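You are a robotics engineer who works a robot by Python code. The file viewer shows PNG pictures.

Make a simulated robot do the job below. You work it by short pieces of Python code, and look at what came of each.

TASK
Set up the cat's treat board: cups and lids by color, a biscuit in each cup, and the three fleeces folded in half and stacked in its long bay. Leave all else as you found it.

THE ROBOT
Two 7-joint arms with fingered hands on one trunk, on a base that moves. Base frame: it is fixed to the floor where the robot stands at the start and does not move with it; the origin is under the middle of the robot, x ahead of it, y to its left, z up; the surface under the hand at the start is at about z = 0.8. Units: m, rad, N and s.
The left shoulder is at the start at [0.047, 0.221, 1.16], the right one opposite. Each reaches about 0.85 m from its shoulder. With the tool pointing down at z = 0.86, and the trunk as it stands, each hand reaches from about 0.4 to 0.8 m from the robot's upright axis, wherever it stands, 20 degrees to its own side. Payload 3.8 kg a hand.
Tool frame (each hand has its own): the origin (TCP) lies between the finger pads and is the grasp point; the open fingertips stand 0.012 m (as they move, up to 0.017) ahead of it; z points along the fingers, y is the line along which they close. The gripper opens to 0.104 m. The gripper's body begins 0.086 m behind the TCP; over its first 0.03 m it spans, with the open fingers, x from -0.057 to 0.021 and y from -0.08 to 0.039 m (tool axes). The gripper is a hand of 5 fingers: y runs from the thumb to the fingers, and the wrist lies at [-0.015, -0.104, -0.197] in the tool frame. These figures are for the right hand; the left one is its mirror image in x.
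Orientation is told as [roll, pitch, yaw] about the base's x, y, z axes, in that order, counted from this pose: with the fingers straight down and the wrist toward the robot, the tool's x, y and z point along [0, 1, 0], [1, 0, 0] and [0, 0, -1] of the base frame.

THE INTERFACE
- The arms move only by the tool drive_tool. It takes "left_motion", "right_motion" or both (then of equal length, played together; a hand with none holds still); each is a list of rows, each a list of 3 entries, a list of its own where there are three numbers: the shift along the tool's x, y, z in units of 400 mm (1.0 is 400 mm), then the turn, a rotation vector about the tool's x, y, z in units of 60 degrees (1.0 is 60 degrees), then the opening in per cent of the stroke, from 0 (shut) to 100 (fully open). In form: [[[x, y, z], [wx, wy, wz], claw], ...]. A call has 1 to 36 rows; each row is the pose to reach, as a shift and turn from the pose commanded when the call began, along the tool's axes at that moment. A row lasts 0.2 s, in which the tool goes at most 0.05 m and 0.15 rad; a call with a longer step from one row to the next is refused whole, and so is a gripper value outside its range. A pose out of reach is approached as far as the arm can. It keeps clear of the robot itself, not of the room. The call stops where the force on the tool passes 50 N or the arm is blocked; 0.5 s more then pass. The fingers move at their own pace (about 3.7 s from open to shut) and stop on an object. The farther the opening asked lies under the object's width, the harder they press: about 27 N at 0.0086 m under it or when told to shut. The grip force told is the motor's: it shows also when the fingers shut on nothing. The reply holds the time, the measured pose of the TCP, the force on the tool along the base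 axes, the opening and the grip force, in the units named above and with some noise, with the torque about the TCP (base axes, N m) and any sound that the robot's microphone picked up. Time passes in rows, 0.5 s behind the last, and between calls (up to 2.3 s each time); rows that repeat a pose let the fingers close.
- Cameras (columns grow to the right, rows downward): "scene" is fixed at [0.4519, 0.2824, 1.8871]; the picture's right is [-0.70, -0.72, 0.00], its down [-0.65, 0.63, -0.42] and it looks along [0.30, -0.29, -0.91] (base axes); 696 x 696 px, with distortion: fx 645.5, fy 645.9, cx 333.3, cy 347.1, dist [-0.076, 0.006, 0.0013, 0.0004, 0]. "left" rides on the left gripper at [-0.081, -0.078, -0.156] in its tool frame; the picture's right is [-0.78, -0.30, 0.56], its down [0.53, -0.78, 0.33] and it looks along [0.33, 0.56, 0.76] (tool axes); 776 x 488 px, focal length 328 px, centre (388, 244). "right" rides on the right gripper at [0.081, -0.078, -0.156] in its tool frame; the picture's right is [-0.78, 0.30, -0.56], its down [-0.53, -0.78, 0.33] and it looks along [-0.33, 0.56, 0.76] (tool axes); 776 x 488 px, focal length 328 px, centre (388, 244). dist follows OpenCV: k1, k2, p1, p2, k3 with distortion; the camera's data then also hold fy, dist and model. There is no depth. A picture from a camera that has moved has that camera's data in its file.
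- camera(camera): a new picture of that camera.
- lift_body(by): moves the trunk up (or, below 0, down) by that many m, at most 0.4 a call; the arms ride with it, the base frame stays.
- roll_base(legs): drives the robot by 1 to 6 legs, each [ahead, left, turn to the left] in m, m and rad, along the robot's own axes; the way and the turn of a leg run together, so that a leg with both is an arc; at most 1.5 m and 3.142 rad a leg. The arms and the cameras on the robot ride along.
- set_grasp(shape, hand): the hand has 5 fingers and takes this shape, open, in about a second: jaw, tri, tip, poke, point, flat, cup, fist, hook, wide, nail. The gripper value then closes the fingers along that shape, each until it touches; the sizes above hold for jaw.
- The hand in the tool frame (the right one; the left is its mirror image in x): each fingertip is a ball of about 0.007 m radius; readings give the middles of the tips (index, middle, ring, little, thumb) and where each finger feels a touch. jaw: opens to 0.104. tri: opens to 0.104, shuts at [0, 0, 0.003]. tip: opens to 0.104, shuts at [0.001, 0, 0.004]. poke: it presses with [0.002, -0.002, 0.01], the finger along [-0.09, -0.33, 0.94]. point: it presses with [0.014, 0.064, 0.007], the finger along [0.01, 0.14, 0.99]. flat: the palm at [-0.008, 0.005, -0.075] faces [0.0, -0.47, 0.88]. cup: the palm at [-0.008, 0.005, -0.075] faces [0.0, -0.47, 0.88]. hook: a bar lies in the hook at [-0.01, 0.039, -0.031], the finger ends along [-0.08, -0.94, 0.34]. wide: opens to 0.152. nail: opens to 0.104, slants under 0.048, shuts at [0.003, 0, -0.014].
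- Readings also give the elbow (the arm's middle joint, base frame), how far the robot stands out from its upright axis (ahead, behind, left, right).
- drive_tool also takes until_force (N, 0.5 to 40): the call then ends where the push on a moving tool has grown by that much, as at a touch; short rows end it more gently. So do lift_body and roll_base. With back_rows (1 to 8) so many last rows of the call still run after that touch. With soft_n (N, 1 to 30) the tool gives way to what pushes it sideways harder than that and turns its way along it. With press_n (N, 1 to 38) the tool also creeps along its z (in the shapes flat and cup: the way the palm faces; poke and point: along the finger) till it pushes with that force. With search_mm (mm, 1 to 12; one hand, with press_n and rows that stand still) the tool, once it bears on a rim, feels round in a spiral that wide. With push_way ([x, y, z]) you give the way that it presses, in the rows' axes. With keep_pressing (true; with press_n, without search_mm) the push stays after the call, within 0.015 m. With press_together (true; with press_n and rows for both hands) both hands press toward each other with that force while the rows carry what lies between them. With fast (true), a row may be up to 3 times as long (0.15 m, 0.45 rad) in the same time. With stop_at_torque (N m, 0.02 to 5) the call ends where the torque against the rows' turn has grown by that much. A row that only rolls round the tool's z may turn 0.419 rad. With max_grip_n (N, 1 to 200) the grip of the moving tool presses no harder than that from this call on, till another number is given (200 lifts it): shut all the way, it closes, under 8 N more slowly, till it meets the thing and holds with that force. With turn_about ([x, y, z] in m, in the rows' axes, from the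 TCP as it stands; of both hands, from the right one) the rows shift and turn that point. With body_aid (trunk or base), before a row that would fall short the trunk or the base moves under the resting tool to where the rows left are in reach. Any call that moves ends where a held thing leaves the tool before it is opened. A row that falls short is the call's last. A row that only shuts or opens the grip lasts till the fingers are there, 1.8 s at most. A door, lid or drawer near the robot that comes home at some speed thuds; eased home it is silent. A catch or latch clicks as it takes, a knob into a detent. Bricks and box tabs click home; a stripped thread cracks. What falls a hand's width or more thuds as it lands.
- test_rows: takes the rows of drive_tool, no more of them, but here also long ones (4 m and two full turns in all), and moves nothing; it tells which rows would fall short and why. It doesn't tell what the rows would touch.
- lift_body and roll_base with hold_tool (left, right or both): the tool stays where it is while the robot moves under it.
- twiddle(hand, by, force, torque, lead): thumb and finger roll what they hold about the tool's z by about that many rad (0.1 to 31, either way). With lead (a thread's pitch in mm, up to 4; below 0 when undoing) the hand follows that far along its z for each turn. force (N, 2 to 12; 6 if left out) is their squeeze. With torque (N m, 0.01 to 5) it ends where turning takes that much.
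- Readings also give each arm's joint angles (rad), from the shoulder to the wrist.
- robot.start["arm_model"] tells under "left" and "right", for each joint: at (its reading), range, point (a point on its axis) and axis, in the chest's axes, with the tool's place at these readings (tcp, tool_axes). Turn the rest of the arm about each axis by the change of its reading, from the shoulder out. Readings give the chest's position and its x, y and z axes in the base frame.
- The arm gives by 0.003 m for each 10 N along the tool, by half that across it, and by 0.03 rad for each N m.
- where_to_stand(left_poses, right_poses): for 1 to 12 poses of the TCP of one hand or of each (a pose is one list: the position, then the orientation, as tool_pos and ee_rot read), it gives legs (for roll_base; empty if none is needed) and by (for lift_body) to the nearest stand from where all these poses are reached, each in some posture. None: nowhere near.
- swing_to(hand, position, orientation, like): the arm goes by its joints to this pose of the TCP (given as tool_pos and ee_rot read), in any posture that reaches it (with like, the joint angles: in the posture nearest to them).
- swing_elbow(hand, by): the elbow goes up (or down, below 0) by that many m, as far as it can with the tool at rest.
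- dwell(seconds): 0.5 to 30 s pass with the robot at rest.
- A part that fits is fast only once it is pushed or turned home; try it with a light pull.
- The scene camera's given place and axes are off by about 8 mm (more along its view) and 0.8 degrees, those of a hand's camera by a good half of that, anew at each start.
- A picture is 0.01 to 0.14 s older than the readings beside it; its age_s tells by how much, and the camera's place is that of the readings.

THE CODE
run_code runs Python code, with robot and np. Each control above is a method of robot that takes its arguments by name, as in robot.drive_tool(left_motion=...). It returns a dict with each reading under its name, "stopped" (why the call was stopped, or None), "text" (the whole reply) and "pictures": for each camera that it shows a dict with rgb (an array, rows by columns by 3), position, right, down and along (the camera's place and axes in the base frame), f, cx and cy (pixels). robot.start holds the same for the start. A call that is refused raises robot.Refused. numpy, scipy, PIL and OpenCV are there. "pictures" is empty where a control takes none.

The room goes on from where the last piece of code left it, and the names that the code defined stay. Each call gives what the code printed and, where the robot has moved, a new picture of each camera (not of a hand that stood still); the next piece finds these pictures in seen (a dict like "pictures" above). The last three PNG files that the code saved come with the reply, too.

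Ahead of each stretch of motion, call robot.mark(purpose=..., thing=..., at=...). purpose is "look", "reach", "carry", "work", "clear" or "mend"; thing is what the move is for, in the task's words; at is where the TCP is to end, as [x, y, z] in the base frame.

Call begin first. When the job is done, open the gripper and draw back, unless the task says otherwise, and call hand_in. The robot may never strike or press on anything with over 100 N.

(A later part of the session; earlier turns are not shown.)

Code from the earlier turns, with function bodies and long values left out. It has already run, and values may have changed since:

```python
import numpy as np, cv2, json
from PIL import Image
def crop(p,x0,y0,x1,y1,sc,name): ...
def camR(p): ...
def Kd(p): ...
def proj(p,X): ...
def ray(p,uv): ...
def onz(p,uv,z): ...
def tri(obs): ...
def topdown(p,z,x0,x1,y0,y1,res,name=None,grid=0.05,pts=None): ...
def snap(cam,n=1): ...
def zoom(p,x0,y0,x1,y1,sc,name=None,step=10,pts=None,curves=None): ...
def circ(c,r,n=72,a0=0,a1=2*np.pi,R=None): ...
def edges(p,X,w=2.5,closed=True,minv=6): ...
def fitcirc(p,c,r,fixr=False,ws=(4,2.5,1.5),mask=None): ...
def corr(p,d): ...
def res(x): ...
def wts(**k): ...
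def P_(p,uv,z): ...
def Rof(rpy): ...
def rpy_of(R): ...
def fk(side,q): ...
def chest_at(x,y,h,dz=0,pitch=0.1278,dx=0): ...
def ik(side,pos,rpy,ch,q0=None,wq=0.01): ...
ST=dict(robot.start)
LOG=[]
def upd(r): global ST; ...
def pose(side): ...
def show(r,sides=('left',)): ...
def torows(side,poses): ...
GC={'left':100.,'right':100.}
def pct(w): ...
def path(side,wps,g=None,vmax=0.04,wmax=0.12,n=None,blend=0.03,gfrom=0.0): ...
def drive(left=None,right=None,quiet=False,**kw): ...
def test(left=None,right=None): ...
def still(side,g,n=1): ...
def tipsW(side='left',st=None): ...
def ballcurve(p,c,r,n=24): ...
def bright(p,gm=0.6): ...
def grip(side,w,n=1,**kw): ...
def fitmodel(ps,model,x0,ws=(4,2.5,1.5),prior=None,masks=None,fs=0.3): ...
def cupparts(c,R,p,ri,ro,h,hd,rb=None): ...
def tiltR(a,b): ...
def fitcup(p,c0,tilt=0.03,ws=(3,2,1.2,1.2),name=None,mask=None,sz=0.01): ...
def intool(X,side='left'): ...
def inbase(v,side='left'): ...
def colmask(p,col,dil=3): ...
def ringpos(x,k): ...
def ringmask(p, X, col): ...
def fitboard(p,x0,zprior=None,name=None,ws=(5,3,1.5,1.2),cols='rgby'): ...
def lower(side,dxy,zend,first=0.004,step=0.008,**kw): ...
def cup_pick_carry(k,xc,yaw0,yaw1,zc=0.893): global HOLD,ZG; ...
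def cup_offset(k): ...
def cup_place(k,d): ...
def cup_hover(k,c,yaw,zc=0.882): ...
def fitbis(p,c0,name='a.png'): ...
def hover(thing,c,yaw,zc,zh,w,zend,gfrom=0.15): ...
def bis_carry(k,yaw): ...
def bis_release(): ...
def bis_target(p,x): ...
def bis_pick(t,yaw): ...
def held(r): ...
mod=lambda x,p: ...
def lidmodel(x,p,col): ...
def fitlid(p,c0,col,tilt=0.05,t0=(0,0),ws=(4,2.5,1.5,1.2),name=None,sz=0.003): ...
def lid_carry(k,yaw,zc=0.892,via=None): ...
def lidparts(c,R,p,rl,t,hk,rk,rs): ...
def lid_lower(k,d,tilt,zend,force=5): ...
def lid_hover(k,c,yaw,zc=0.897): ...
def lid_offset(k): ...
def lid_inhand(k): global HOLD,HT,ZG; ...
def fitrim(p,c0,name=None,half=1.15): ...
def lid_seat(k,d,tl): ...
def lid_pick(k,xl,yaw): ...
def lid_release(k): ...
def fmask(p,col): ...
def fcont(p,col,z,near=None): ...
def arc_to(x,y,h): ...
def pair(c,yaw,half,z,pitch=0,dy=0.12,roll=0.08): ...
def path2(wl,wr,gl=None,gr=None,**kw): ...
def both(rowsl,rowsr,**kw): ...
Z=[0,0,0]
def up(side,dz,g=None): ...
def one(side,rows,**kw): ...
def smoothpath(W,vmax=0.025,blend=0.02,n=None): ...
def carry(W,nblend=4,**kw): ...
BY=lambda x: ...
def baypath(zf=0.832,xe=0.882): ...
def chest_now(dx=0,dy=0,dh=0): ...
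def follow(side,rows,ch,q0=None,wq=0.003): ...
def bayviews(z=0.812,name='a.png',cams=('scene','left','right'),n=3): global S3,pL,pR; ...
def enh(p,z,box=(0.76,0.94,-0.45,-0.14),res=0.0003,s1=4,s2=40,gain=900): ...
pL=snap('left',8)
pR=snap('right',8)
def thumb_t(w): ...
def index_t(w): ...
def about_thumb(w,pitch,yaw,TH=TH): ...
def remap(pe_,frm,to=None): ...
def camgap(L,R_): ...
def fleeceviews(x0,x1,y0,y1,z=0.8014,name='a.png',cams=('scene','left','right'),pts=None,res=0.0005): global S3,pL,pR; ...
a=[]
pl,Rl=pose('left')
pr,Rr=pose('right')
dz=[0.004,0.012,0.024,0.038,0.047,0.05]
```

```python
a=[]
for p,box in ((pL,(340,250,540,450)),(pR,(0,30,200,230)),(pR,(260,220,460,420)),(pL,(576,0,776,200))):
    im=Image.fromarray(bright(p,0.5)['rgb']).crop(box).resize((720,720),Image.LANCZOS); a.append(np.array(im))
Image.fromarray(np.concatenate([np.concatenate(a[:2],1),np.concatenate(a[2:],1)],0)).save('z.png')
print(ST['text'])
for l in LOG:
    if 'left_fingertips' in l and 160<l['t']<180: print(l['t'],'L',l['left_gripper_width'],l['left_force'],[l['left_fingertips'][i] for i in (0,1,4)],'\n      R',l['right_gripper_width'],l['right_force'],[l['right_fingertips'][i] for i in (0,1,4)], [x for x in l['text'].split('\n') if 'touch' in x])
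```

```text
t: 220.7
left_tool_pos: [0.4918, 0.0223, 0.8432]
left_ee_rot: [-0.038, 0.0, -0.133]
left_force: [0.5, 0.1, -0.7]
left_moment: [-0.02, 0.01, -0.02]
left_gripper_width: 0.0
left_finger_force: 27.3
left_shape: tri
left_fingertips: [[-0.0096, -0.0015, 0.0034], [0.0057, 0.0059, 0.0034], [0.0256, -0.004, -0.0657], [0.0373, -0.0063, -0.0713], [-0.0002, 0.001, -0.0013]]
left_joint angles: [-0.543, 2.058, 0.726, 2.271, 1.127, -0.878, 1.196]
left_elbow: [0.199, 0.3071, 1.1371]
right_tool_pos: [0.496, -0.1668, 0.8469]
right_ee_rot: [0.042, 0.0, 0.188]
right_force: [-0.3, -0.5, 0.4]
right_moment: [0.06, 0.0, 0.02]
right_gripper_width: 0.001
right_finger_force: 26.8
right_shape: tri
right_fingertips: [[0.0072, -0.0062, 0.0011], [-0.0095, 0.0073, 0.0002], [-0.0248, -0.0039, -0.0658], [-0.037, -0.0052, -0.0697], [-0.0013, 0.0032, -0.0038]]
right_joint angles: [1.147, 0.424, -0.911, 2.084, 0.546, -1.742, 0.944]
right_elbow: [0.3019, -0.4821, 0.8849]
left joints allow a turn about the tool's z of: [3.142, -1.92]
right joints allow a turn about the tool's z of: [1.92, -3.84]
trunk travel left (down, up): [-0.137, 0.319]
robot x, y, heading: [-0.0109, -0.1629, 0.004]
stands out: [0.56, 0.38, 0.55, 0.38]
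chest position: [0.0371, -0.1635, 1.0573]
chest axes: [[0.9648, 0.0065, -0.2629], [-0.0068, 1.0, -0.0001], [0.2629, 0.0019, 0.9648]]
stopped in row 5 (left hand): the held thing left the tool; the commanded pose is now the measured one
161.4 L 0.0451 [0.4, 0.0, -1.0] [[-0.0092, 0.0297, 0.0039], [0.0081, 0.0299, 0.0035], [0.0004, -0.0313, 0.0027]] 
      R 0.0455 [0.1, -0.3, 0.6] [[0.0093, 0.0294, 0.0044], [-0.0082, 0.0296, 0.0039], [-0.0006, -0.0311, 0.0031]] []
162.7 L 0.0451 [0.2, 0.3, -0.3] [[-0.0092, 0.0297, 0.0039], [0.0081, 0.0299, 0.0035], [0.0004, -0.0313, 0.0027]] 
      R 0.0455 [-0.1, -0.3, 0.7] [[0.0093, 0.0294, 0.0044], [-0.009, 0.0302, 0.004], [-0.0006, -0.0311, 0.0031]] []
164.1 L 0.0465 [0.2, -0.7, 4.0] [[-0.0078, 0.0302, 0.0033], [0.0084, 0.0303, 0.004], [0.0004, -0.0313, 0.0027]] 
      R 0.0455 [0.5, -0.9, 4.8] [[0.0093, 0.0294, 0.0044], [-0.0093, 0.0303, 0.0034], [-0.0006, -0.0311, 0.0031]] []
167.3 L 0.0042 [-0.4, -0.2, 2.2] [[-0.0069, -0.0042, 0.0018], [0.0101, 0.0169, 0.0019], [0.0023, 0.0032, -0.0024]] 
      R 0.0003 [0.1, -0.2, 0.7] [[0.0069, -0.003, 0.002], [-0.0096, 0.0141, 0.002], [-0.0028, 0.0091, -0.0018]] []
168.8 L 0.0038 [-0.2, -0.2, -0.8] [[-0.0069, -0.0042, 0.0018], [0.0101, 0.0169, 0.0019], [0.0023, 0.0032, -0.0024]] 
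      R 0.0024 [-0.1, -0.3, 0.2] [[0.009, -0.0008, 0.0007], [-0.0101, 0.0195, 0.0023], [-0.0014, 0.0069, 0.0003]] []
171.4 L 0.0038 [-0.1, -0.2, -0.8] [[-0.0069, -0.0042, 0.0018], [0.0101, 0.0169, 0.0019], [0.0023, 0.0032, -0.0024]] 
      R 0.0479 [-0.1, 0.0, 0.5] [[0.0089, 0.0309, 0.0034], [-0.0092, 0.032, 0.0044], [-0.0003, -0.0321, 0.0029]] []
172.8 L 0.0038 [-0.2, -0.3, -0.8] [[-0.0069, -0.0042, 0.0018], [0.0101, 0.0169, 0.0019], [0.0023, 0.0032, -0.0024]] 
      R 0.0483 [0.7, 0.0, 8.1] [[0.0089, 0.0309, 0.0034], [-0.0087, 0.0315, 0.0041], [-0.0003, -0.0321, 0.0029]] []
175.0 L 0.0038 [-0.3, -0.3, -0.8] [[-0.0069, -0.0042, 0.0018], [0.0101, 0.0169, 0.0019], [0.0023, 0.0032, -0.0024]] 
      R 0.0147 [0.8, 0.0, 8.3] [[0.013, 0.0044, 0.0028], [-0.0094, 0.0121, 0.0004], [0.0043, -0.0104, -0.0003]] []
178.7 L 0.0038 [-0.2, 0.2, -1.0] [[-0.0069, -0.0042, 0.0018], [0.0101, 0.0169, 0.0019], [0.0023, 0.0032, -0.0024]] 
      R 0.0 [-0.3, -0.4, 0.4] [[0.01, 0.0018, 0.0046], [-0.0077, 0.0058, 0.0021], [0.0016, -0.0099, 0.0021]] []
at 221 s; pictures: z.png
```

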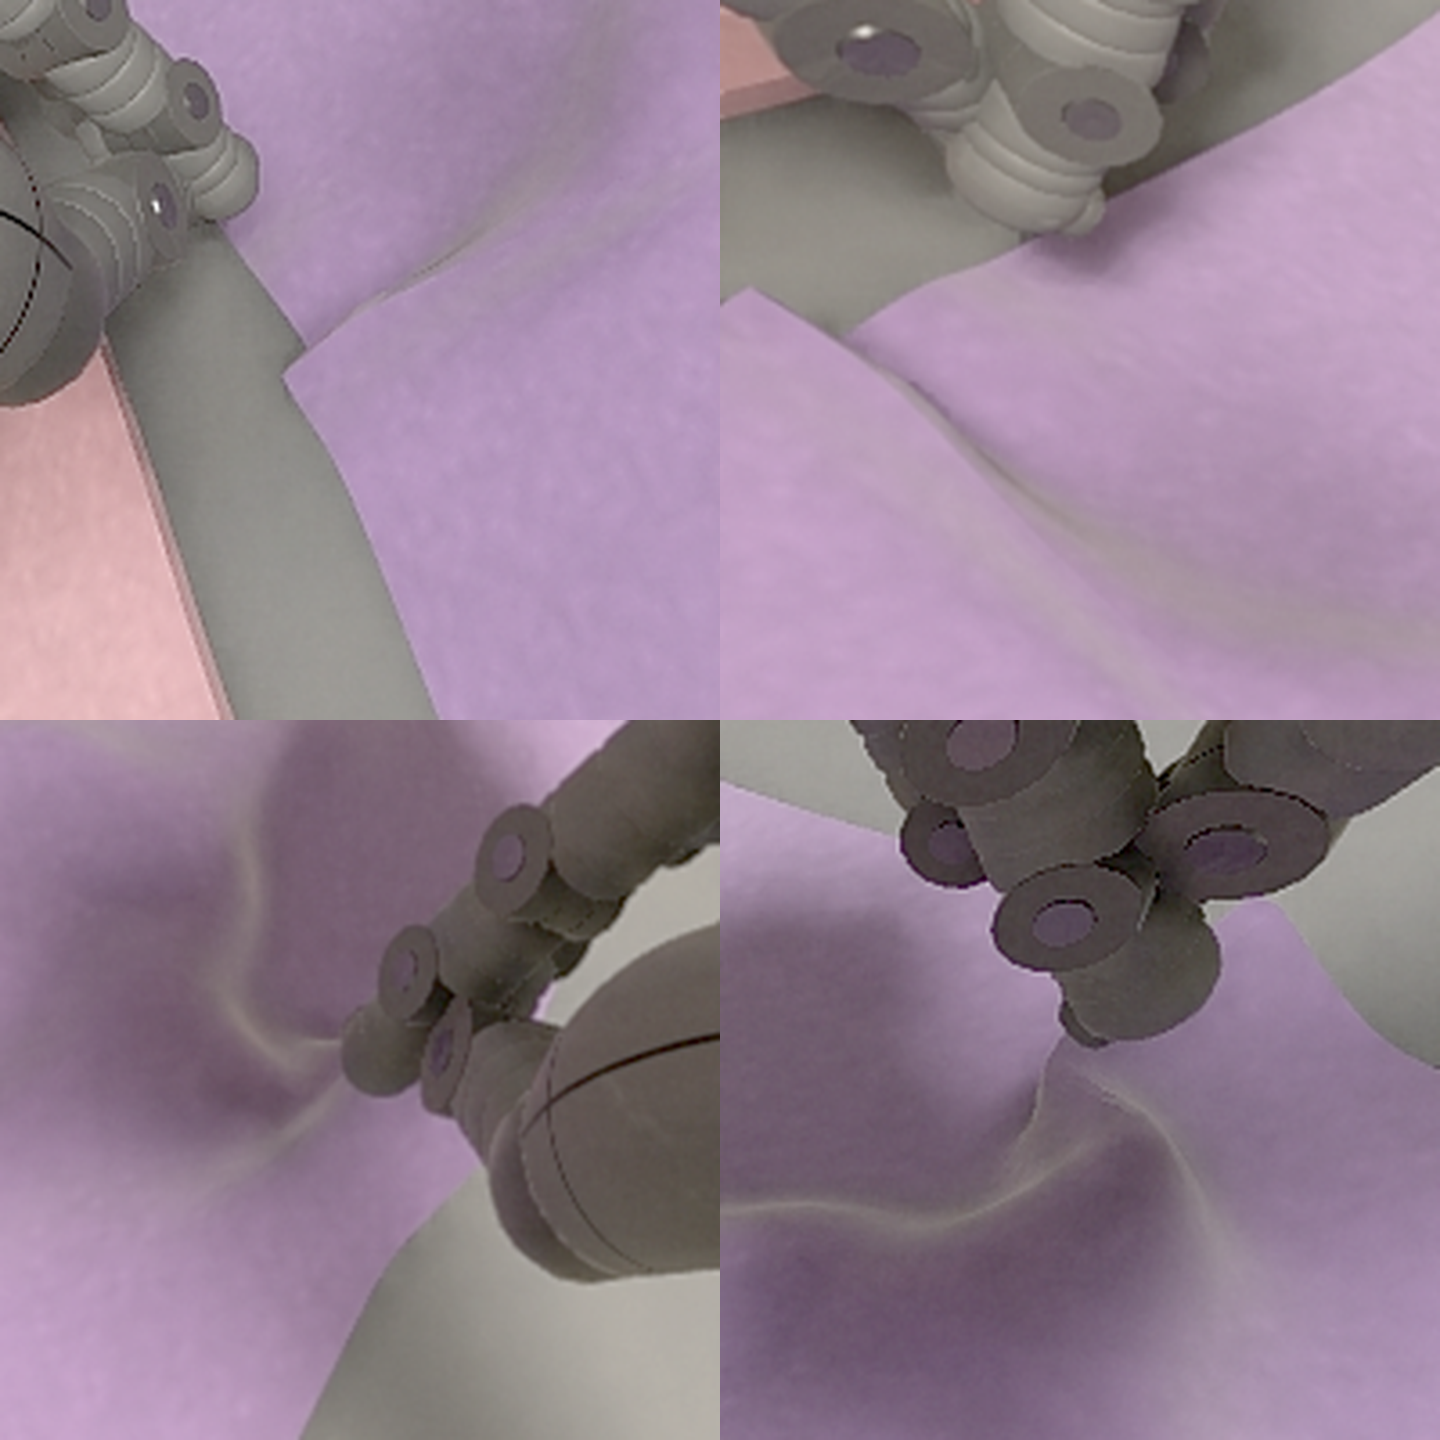

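```python
robot.mark(purpose='mend',thing='purple fleece: smooth out the ruck',at=[0.59,-0.078,0.813])
pl,Rl=pose('left'); pr,Rr=pose('right')
W=0.072
tl=np.array([0.539,0.015,0.8165]); tr=np.array([0.564,-0.170,0.8165])
n=11
L=path('left',[([0.52,0.018,0.843],None),([0.537,0.015,0.833],None),(tl,rpy_of(Rl))],g=pct(W),n=n,blend=0.015)
R_=path('right',[([0.53,-0.168,0.852],None),([0.56,-0.170,0.84],None),(tr,rpy_of(Rr))],g=pct(W),n=n,blend=0.015)
L=[(pl,Rl,pct(W))]*3+L; R_=[(pr+[0,0,d],Rr,pct(W)) for d in (0,0,0)]+R_
print(camgap(L,R_))
r=drive(left=L,right=R_)
snap('left',1)
fleeceviews(0.35,0.67,-0.225,0.085,pts=list(tipsW('left')[[0,1,4]])+list(tipsW('right')[[0,1,4]]))
```

```text
0.06550935548632372
t 224.8 stopped: None
  left pos [0.5394, 0.0148, 0.8157] rot [-0.038, 0.0, -0.133] F [0.3, 0.4, -0.8] w 0.0745 gf 5.1 elbow [0.2399, 0.2801, 1.1431]
  right pos [0.5642, -0.1699, 0.8163] rot [0.04, 0.0, 0.187] F [-0.4, -0.4, 1.0] w 0.0721 gf 0.0 elbow [0.307, -0.4709, 0.8859]
  # left joints allow a turn about the tool's z of: [0.349, -1.396]
  # right joints allow a turn about the tool's z of: [2.443, -2.618]
at 225 s; pictures: scene, right, left, a.png
```

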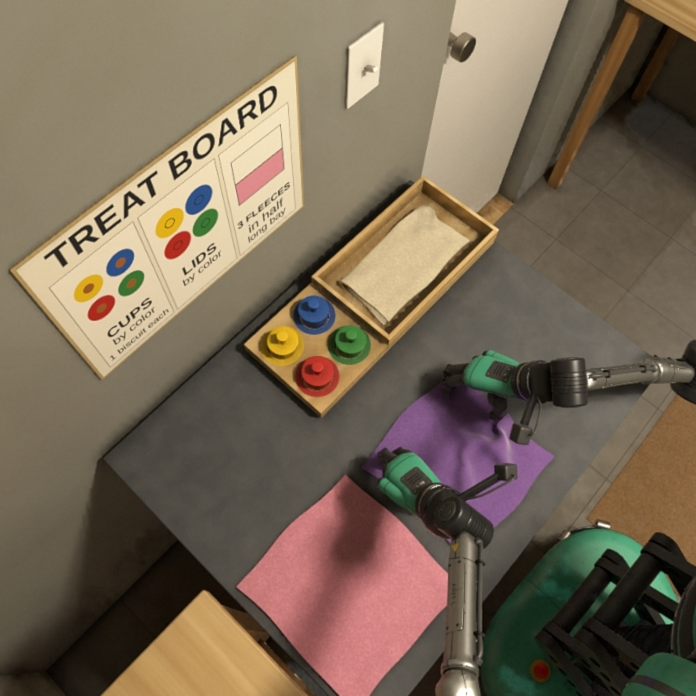

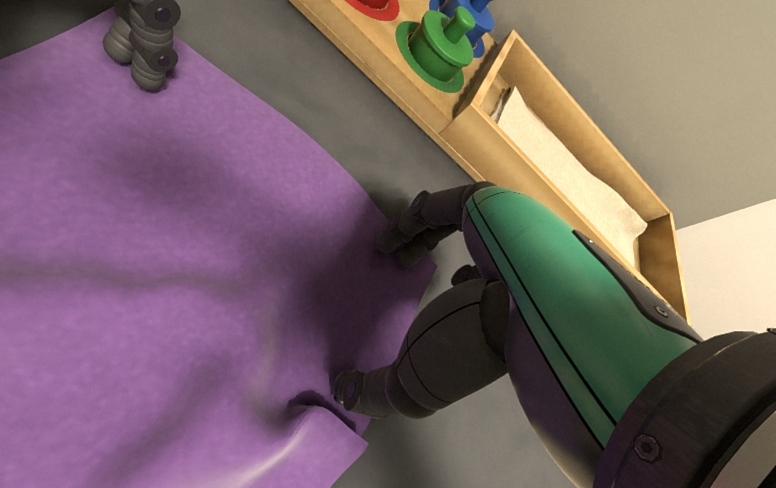

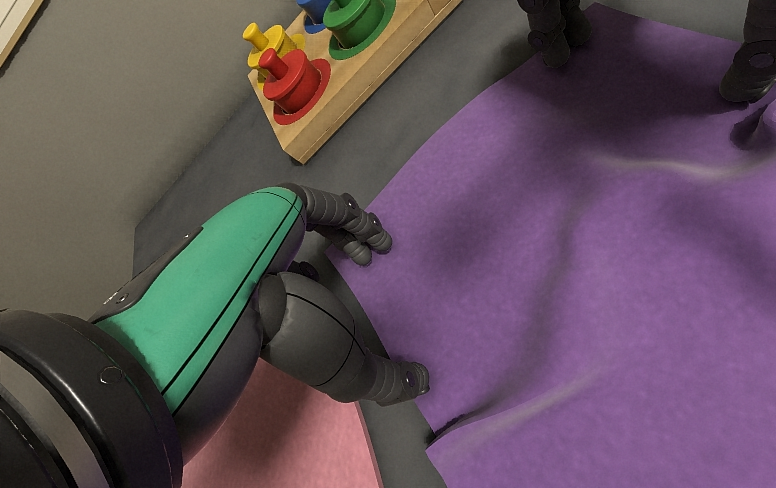

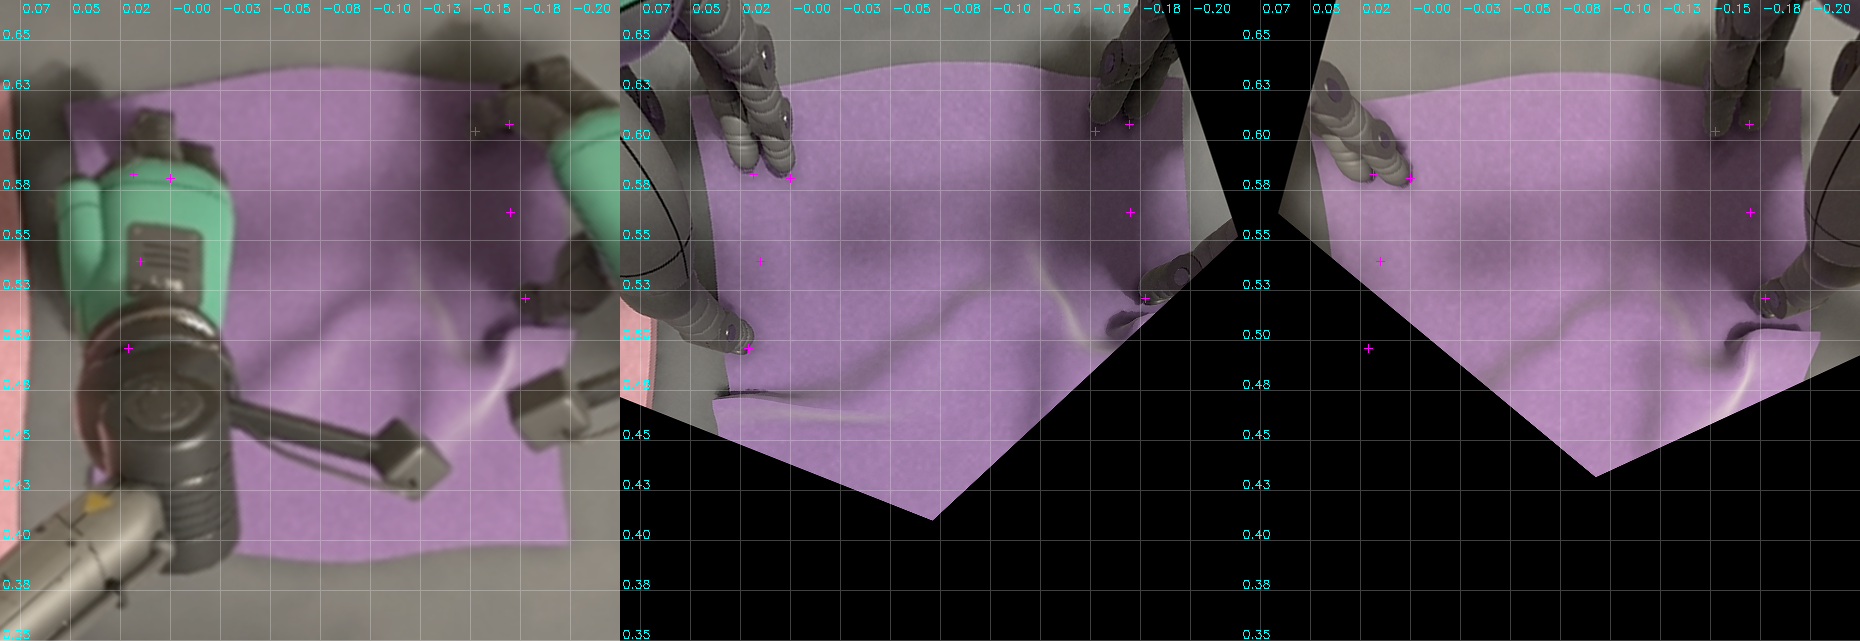

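```python
pl,Rl=pose('left'); pr,Rr=pose('right')
fr=[0,0,0,0,0.06,0.2,0.4,0.6,0.8,0.94,1.0]
dl=np.array([0.047,0.005,0]); dr=np.array([0.043,0.002,0])
r=both([[list(Rl.T@(dl*f)/0.4),Z,GC['left']] for f in fr],[[list(Rr.T@(dr*f)/0.4),Z,GC['right']] for f in fr],press_n=4)
snap('left',1)
fleeceviews(0.37,0.69,-0.225,0.085,pts=list(tipsW('left')[[0,1,4]])+list(tipsW('right')[[0,1,4]]))
```

```text
t 225.6 stopped: stopped in row 2 (left hand): the held thing left the tool; the commanded pose is now the measured one
  left pos [0.5397, 0.0148, 0.8152] rot [-0.038, 0.0, -0.135] F [0.0, 0.3, -0.6] w 0.0738 gf 0.0 elbow [0.2411, 0.2801, 1.1421]
  right pos [0.5644, -0.1698, 0.8159] rot [0.04, 0.0, 0.189] F [-0.4, -0.4, 0.9] w 0.0721 gf 0.0 elbow [0.307, -0.4709, 0.8859]
  # left joints allow a turn about the tool's z of: [0.349, -1.396]
  # right joints allow a turn about the tool's z of: [2.443, -2.618]
  # stopped in row 2 (left hand): the held thing left the tool; the commanded pose is now the measured one
at 226 s; pictures: scene, a.png
```

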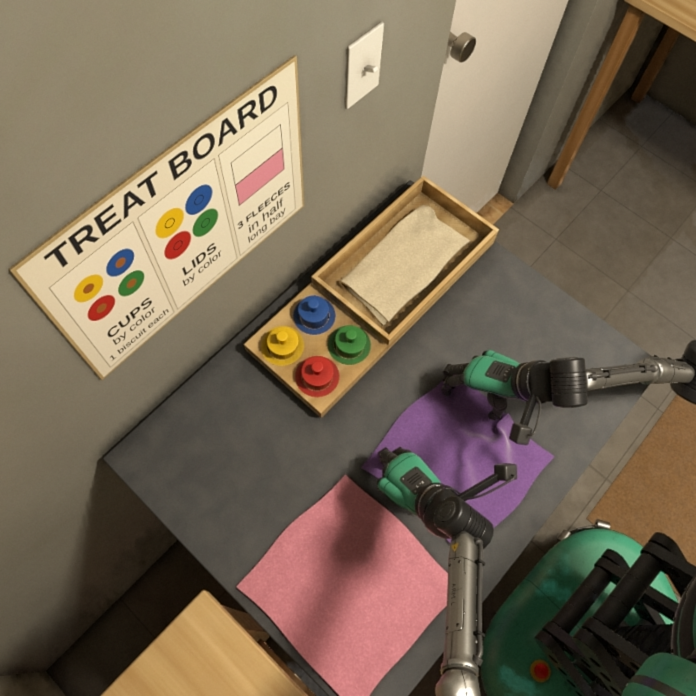

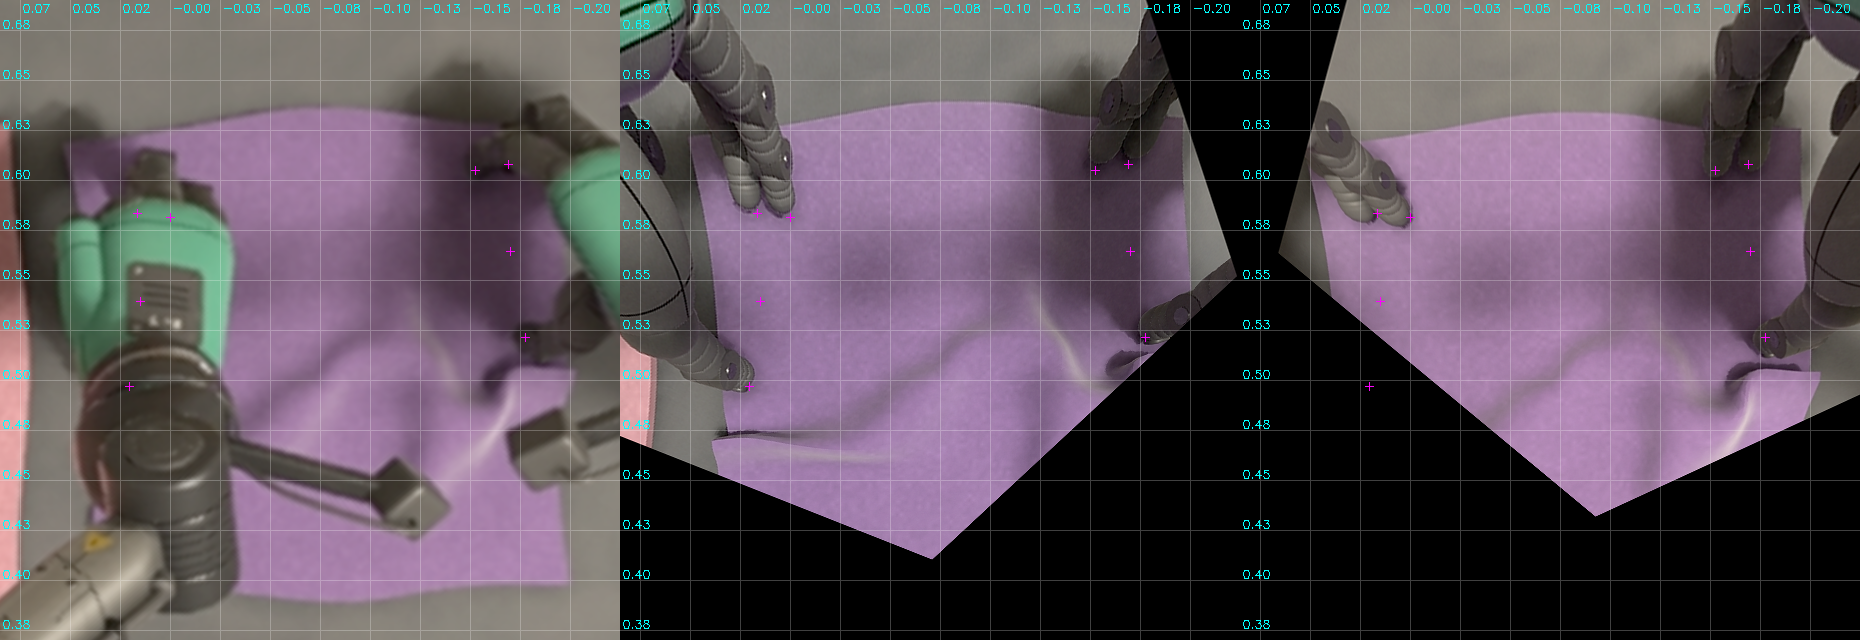

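```python
pl,Rl=pose('left'); pr,Rr=pose('right')
r=both([[list(Rl.T@(dl*f)/0.4),Z,GC['left']] for f in fr],[[list(Rr.T@(dr*f)/0.4),Z,GC['right']] for f in fr],press_n=4)
snap('left',1)
fleeceviews(0.37,0.69,-0.225,0.085,pts=list(tipsW('left')[[0,1,4]])+list(tipsW('right')[[0,1,4]]))
```

```text
t 228.3 stopped: None
  left pos [0.5847, 0.0187, 0.8123] rot [-0.038, -0.003, -0.136] F [-4.8, -0.2, 4.5] w 0.0724 gf 0.1 elbow [0.2641, 0.259, 1.1429]
  right pos [0.6054, -0.1677, 0.8126] rot [0.04, -0.002, 0.189] F [-3.1, -1.0, 3.5] w 0.0711 gf 0.1 elbow [0.3189, -0.454, 0.8949]
  # left joints allow a turn about the tool's z of: [0.349, -1.222]
  # right joints allow a turn about the tool's z of: [1.047, -1.92]
at 228 s; pictures: scene, right, left, a.png
```

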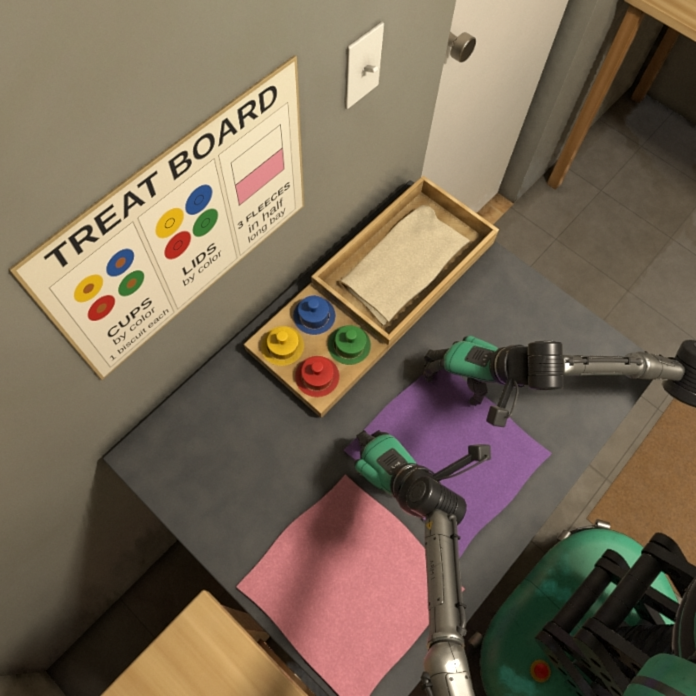

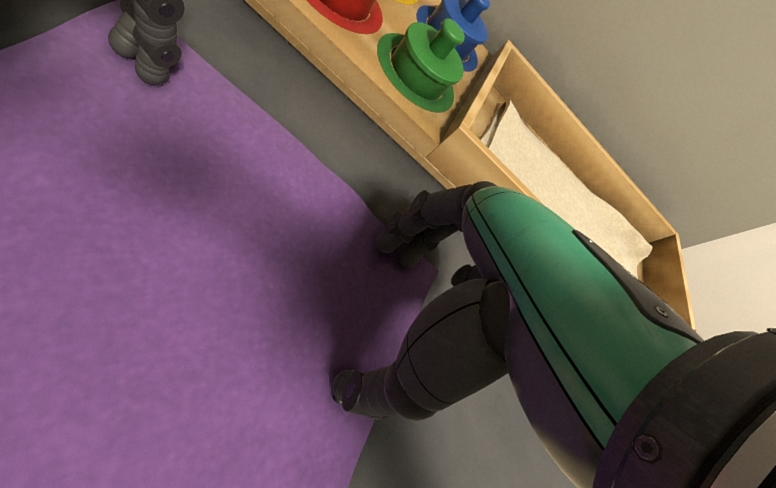

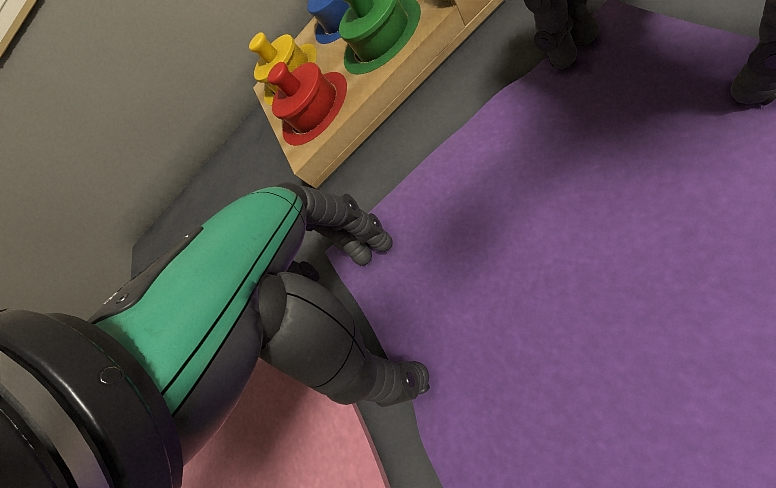

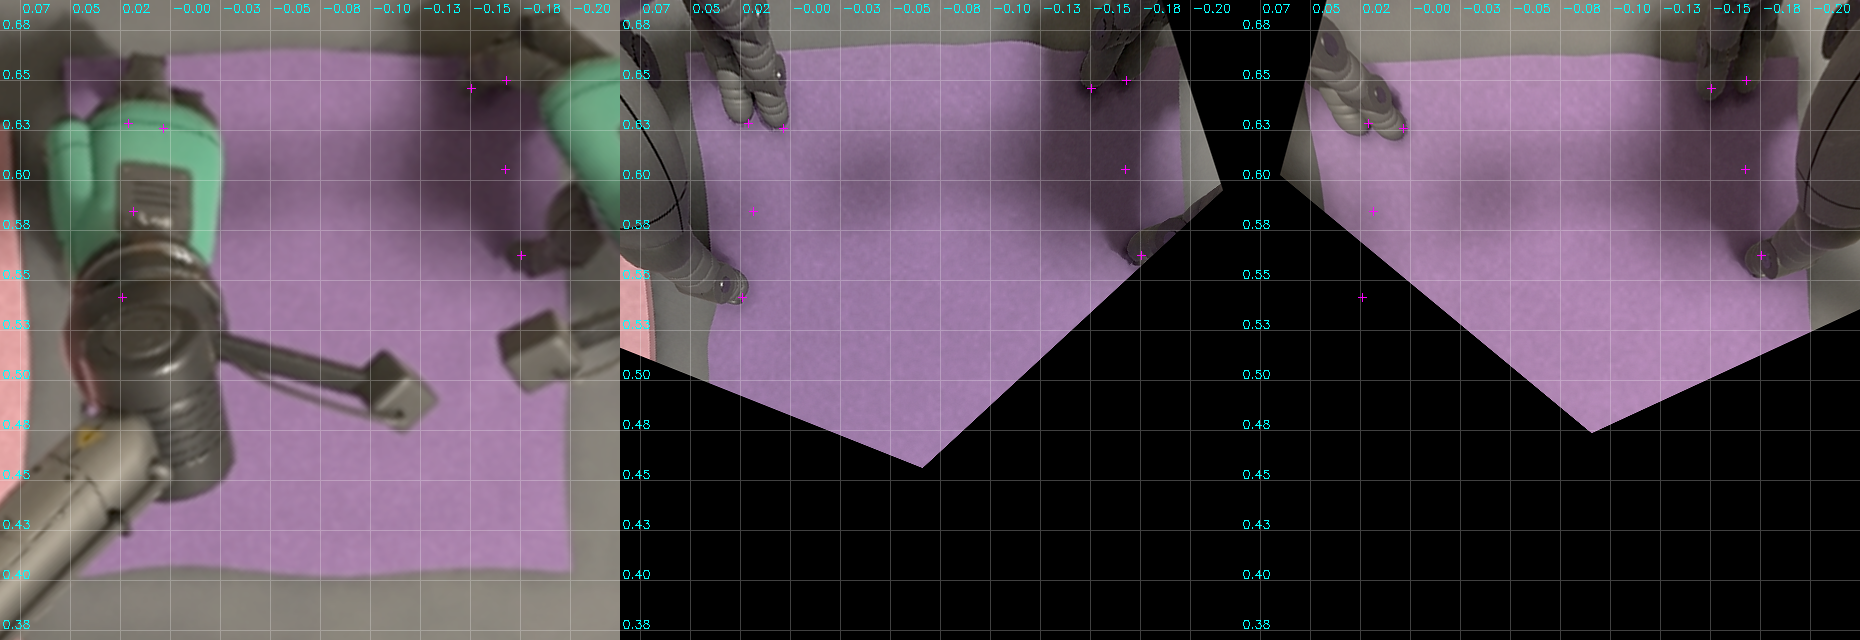

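```python
PC=np.array([0.5275,-0.080]); PY=0.005; HH=0.094; DY=0.16
pp=pair(PC,PY,HH,0.8165,0,DY,0.04)
robot.mark(purpose='reach',thing='purple fleece',at=[float(PC[0]),float(PC[1]),0.8125])
pl,Rl=pose('left'); pr,Rr=pose('right')
def hop(p,t,h=0.016): 
    return [(np.r_[p[:2],p[2]+h],None),(np.r_[t[0][:2]+0.1*(p[:2]-t[0][:2]),p[2]+h],None),t]
L,R_=path2(hop(pl,pp['left']),hop(pr,pp['right']),vmax=0.022,blend=0.012)
print(len(L),camgap(L,R_),[np.round(a[0],3).tolist() for a in L])
r=drive(left=L,right=R_)
snap('left',1)
fleeceviews(0.37,0.69,-0.225,0.085,pts=list(tipsW('left')[[0,1,4]])+list(tipsW('right')[[0,1,4]]))
```

```text
7 0.06520345951154753 [[0.585, 0.019, 0.817], [0.582, 0.018, 0.827], [0.567, 0.017, 0.828], [0.552, 0.016, 0.828], [0.537, 0.015, 0.828], [0.529, 0.014, 0.82], [0.527, 0.014, 0.816]]
t 230.8 stopped: None
  left pos [0.5291, 0.0147, 0.8133] rot [-0.04, 0.003, -0.149] F [1.2, 1.9, 1.6] w 0.0714 gf 0.1 elbow [0.236, 0.283, 1.1439]
  right pos [0.5303, -0.1738, 0.8153] rot [0.044, 0.004, 0.168] F [-0.1, -0.5, 0.8] w 0.0707 gf 0.0 elbow [0.2951, -0.4807, 0.875]
  # left joints allow a turn about the tool's z of: [0.349, -1.571]
  # right joints allow a turn about the tool's z of: [2.094, -3.665]
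at 231 s; pictures: scene, right, left, a.png
```

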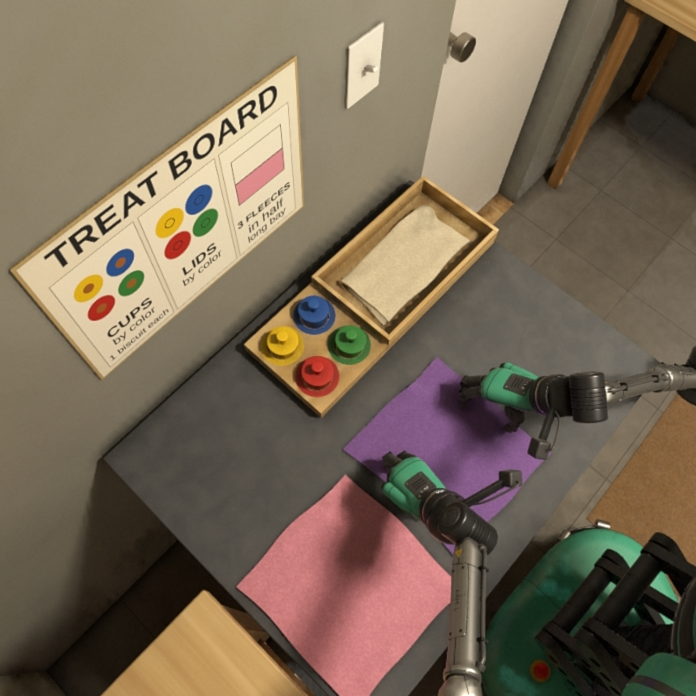

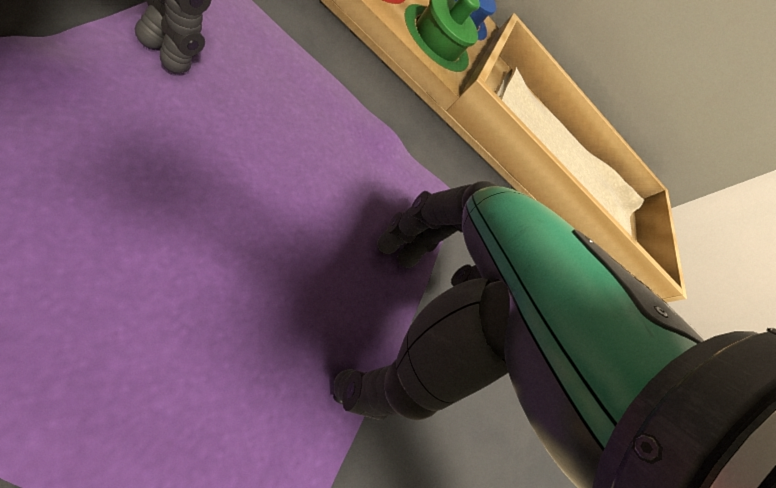

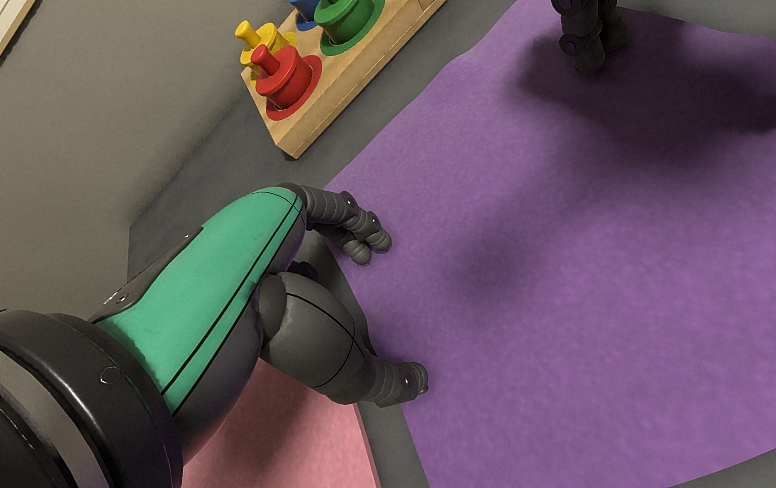

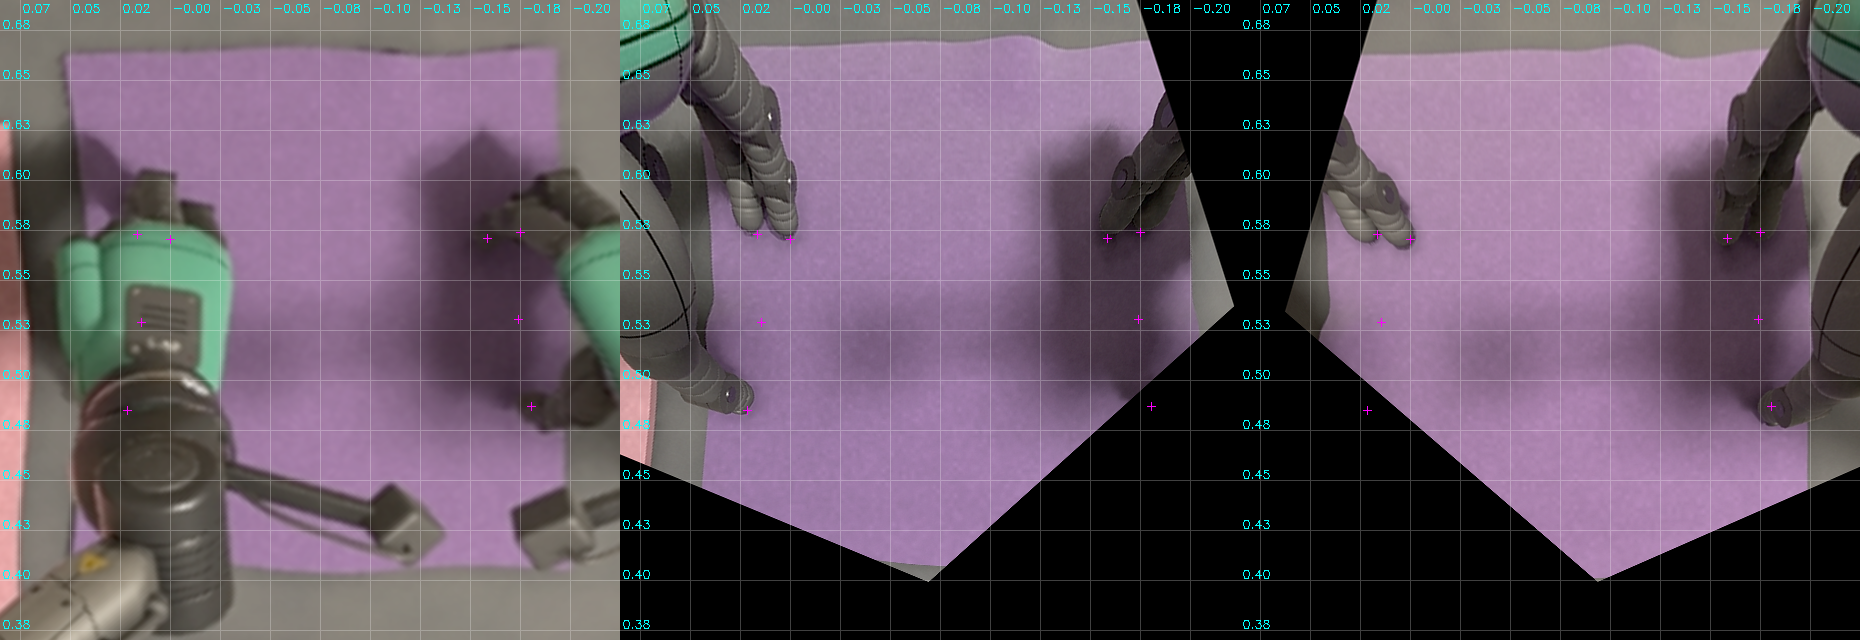

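```python
r=both([[Z,Z,GC['left']]]*4+[[Z,Z,0]]*2,[[Z,Z,GC['right']]]*4+[[Z,Z,0]]*2,press_n=8)
for s in ('left','right'): print([ST[s+'_fingertips'][i] for i in (0,1,4)])
snap('left',1)
fleeceviews(0.37,0.69,-0.225,0.085)
def pinchzoom(name='z.png'):
    a=[]
    for p,box in ((pL,(320,220,520,420)),(pR,(0,0,200,200)),(pR,(260,220,460,420)),(pL,(576,0,776,200))):
        im=Image.fromarray(bright(p,0.5)['rgb']).crop(box).resize((640,640),Image.LANCZOS); a.append(np.array(im))
    Image.fromarray(np.concatenate([np.concatenate(a[:2],1),np.concatenate(a[2:],1)],0)).save(name)
pinchzoom()
```

```text
t 235.4 stopped: None
  left pos [0.5294, 0.0126, 0.8123] rot [-0.044, -0.002, -0.15] F [2.2, 0.4, 9.2] w 0.0028 gf 27.2 elbow [0.2368, 0.2822, 1.143]
  right pos [0.5288, -0.1734, 0.811] rot [0.043, -0.002, 0.166] F [-2.0, -1.2, 9.5] w 0.0056 gf 27.2 elbow [0.2932, -0.481, 0.8719]
  # left_mean force: [1.67, 1.8, 7.3]
  # right_mean force: [0.19, -0.64, 7.06]
  # left joints allow a turn about the tool's z of: [0.349, -1.571]
  # right joints allow a turn about the tool's z of: [2.094, -3.665]
[[-0.0096, 0.0035, 0.0039], [0.0079, 0.0094, 0.0009], [0.0007, -0.0048, 0.0017]]
[[0.0096, 0.0009, 0.0036], [-0.0091, 0.0084, 0.0], [0.0011, -0.0135, 0.0011]]
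at 235 s; pictures: scene, right, left, a.png, z.png
```

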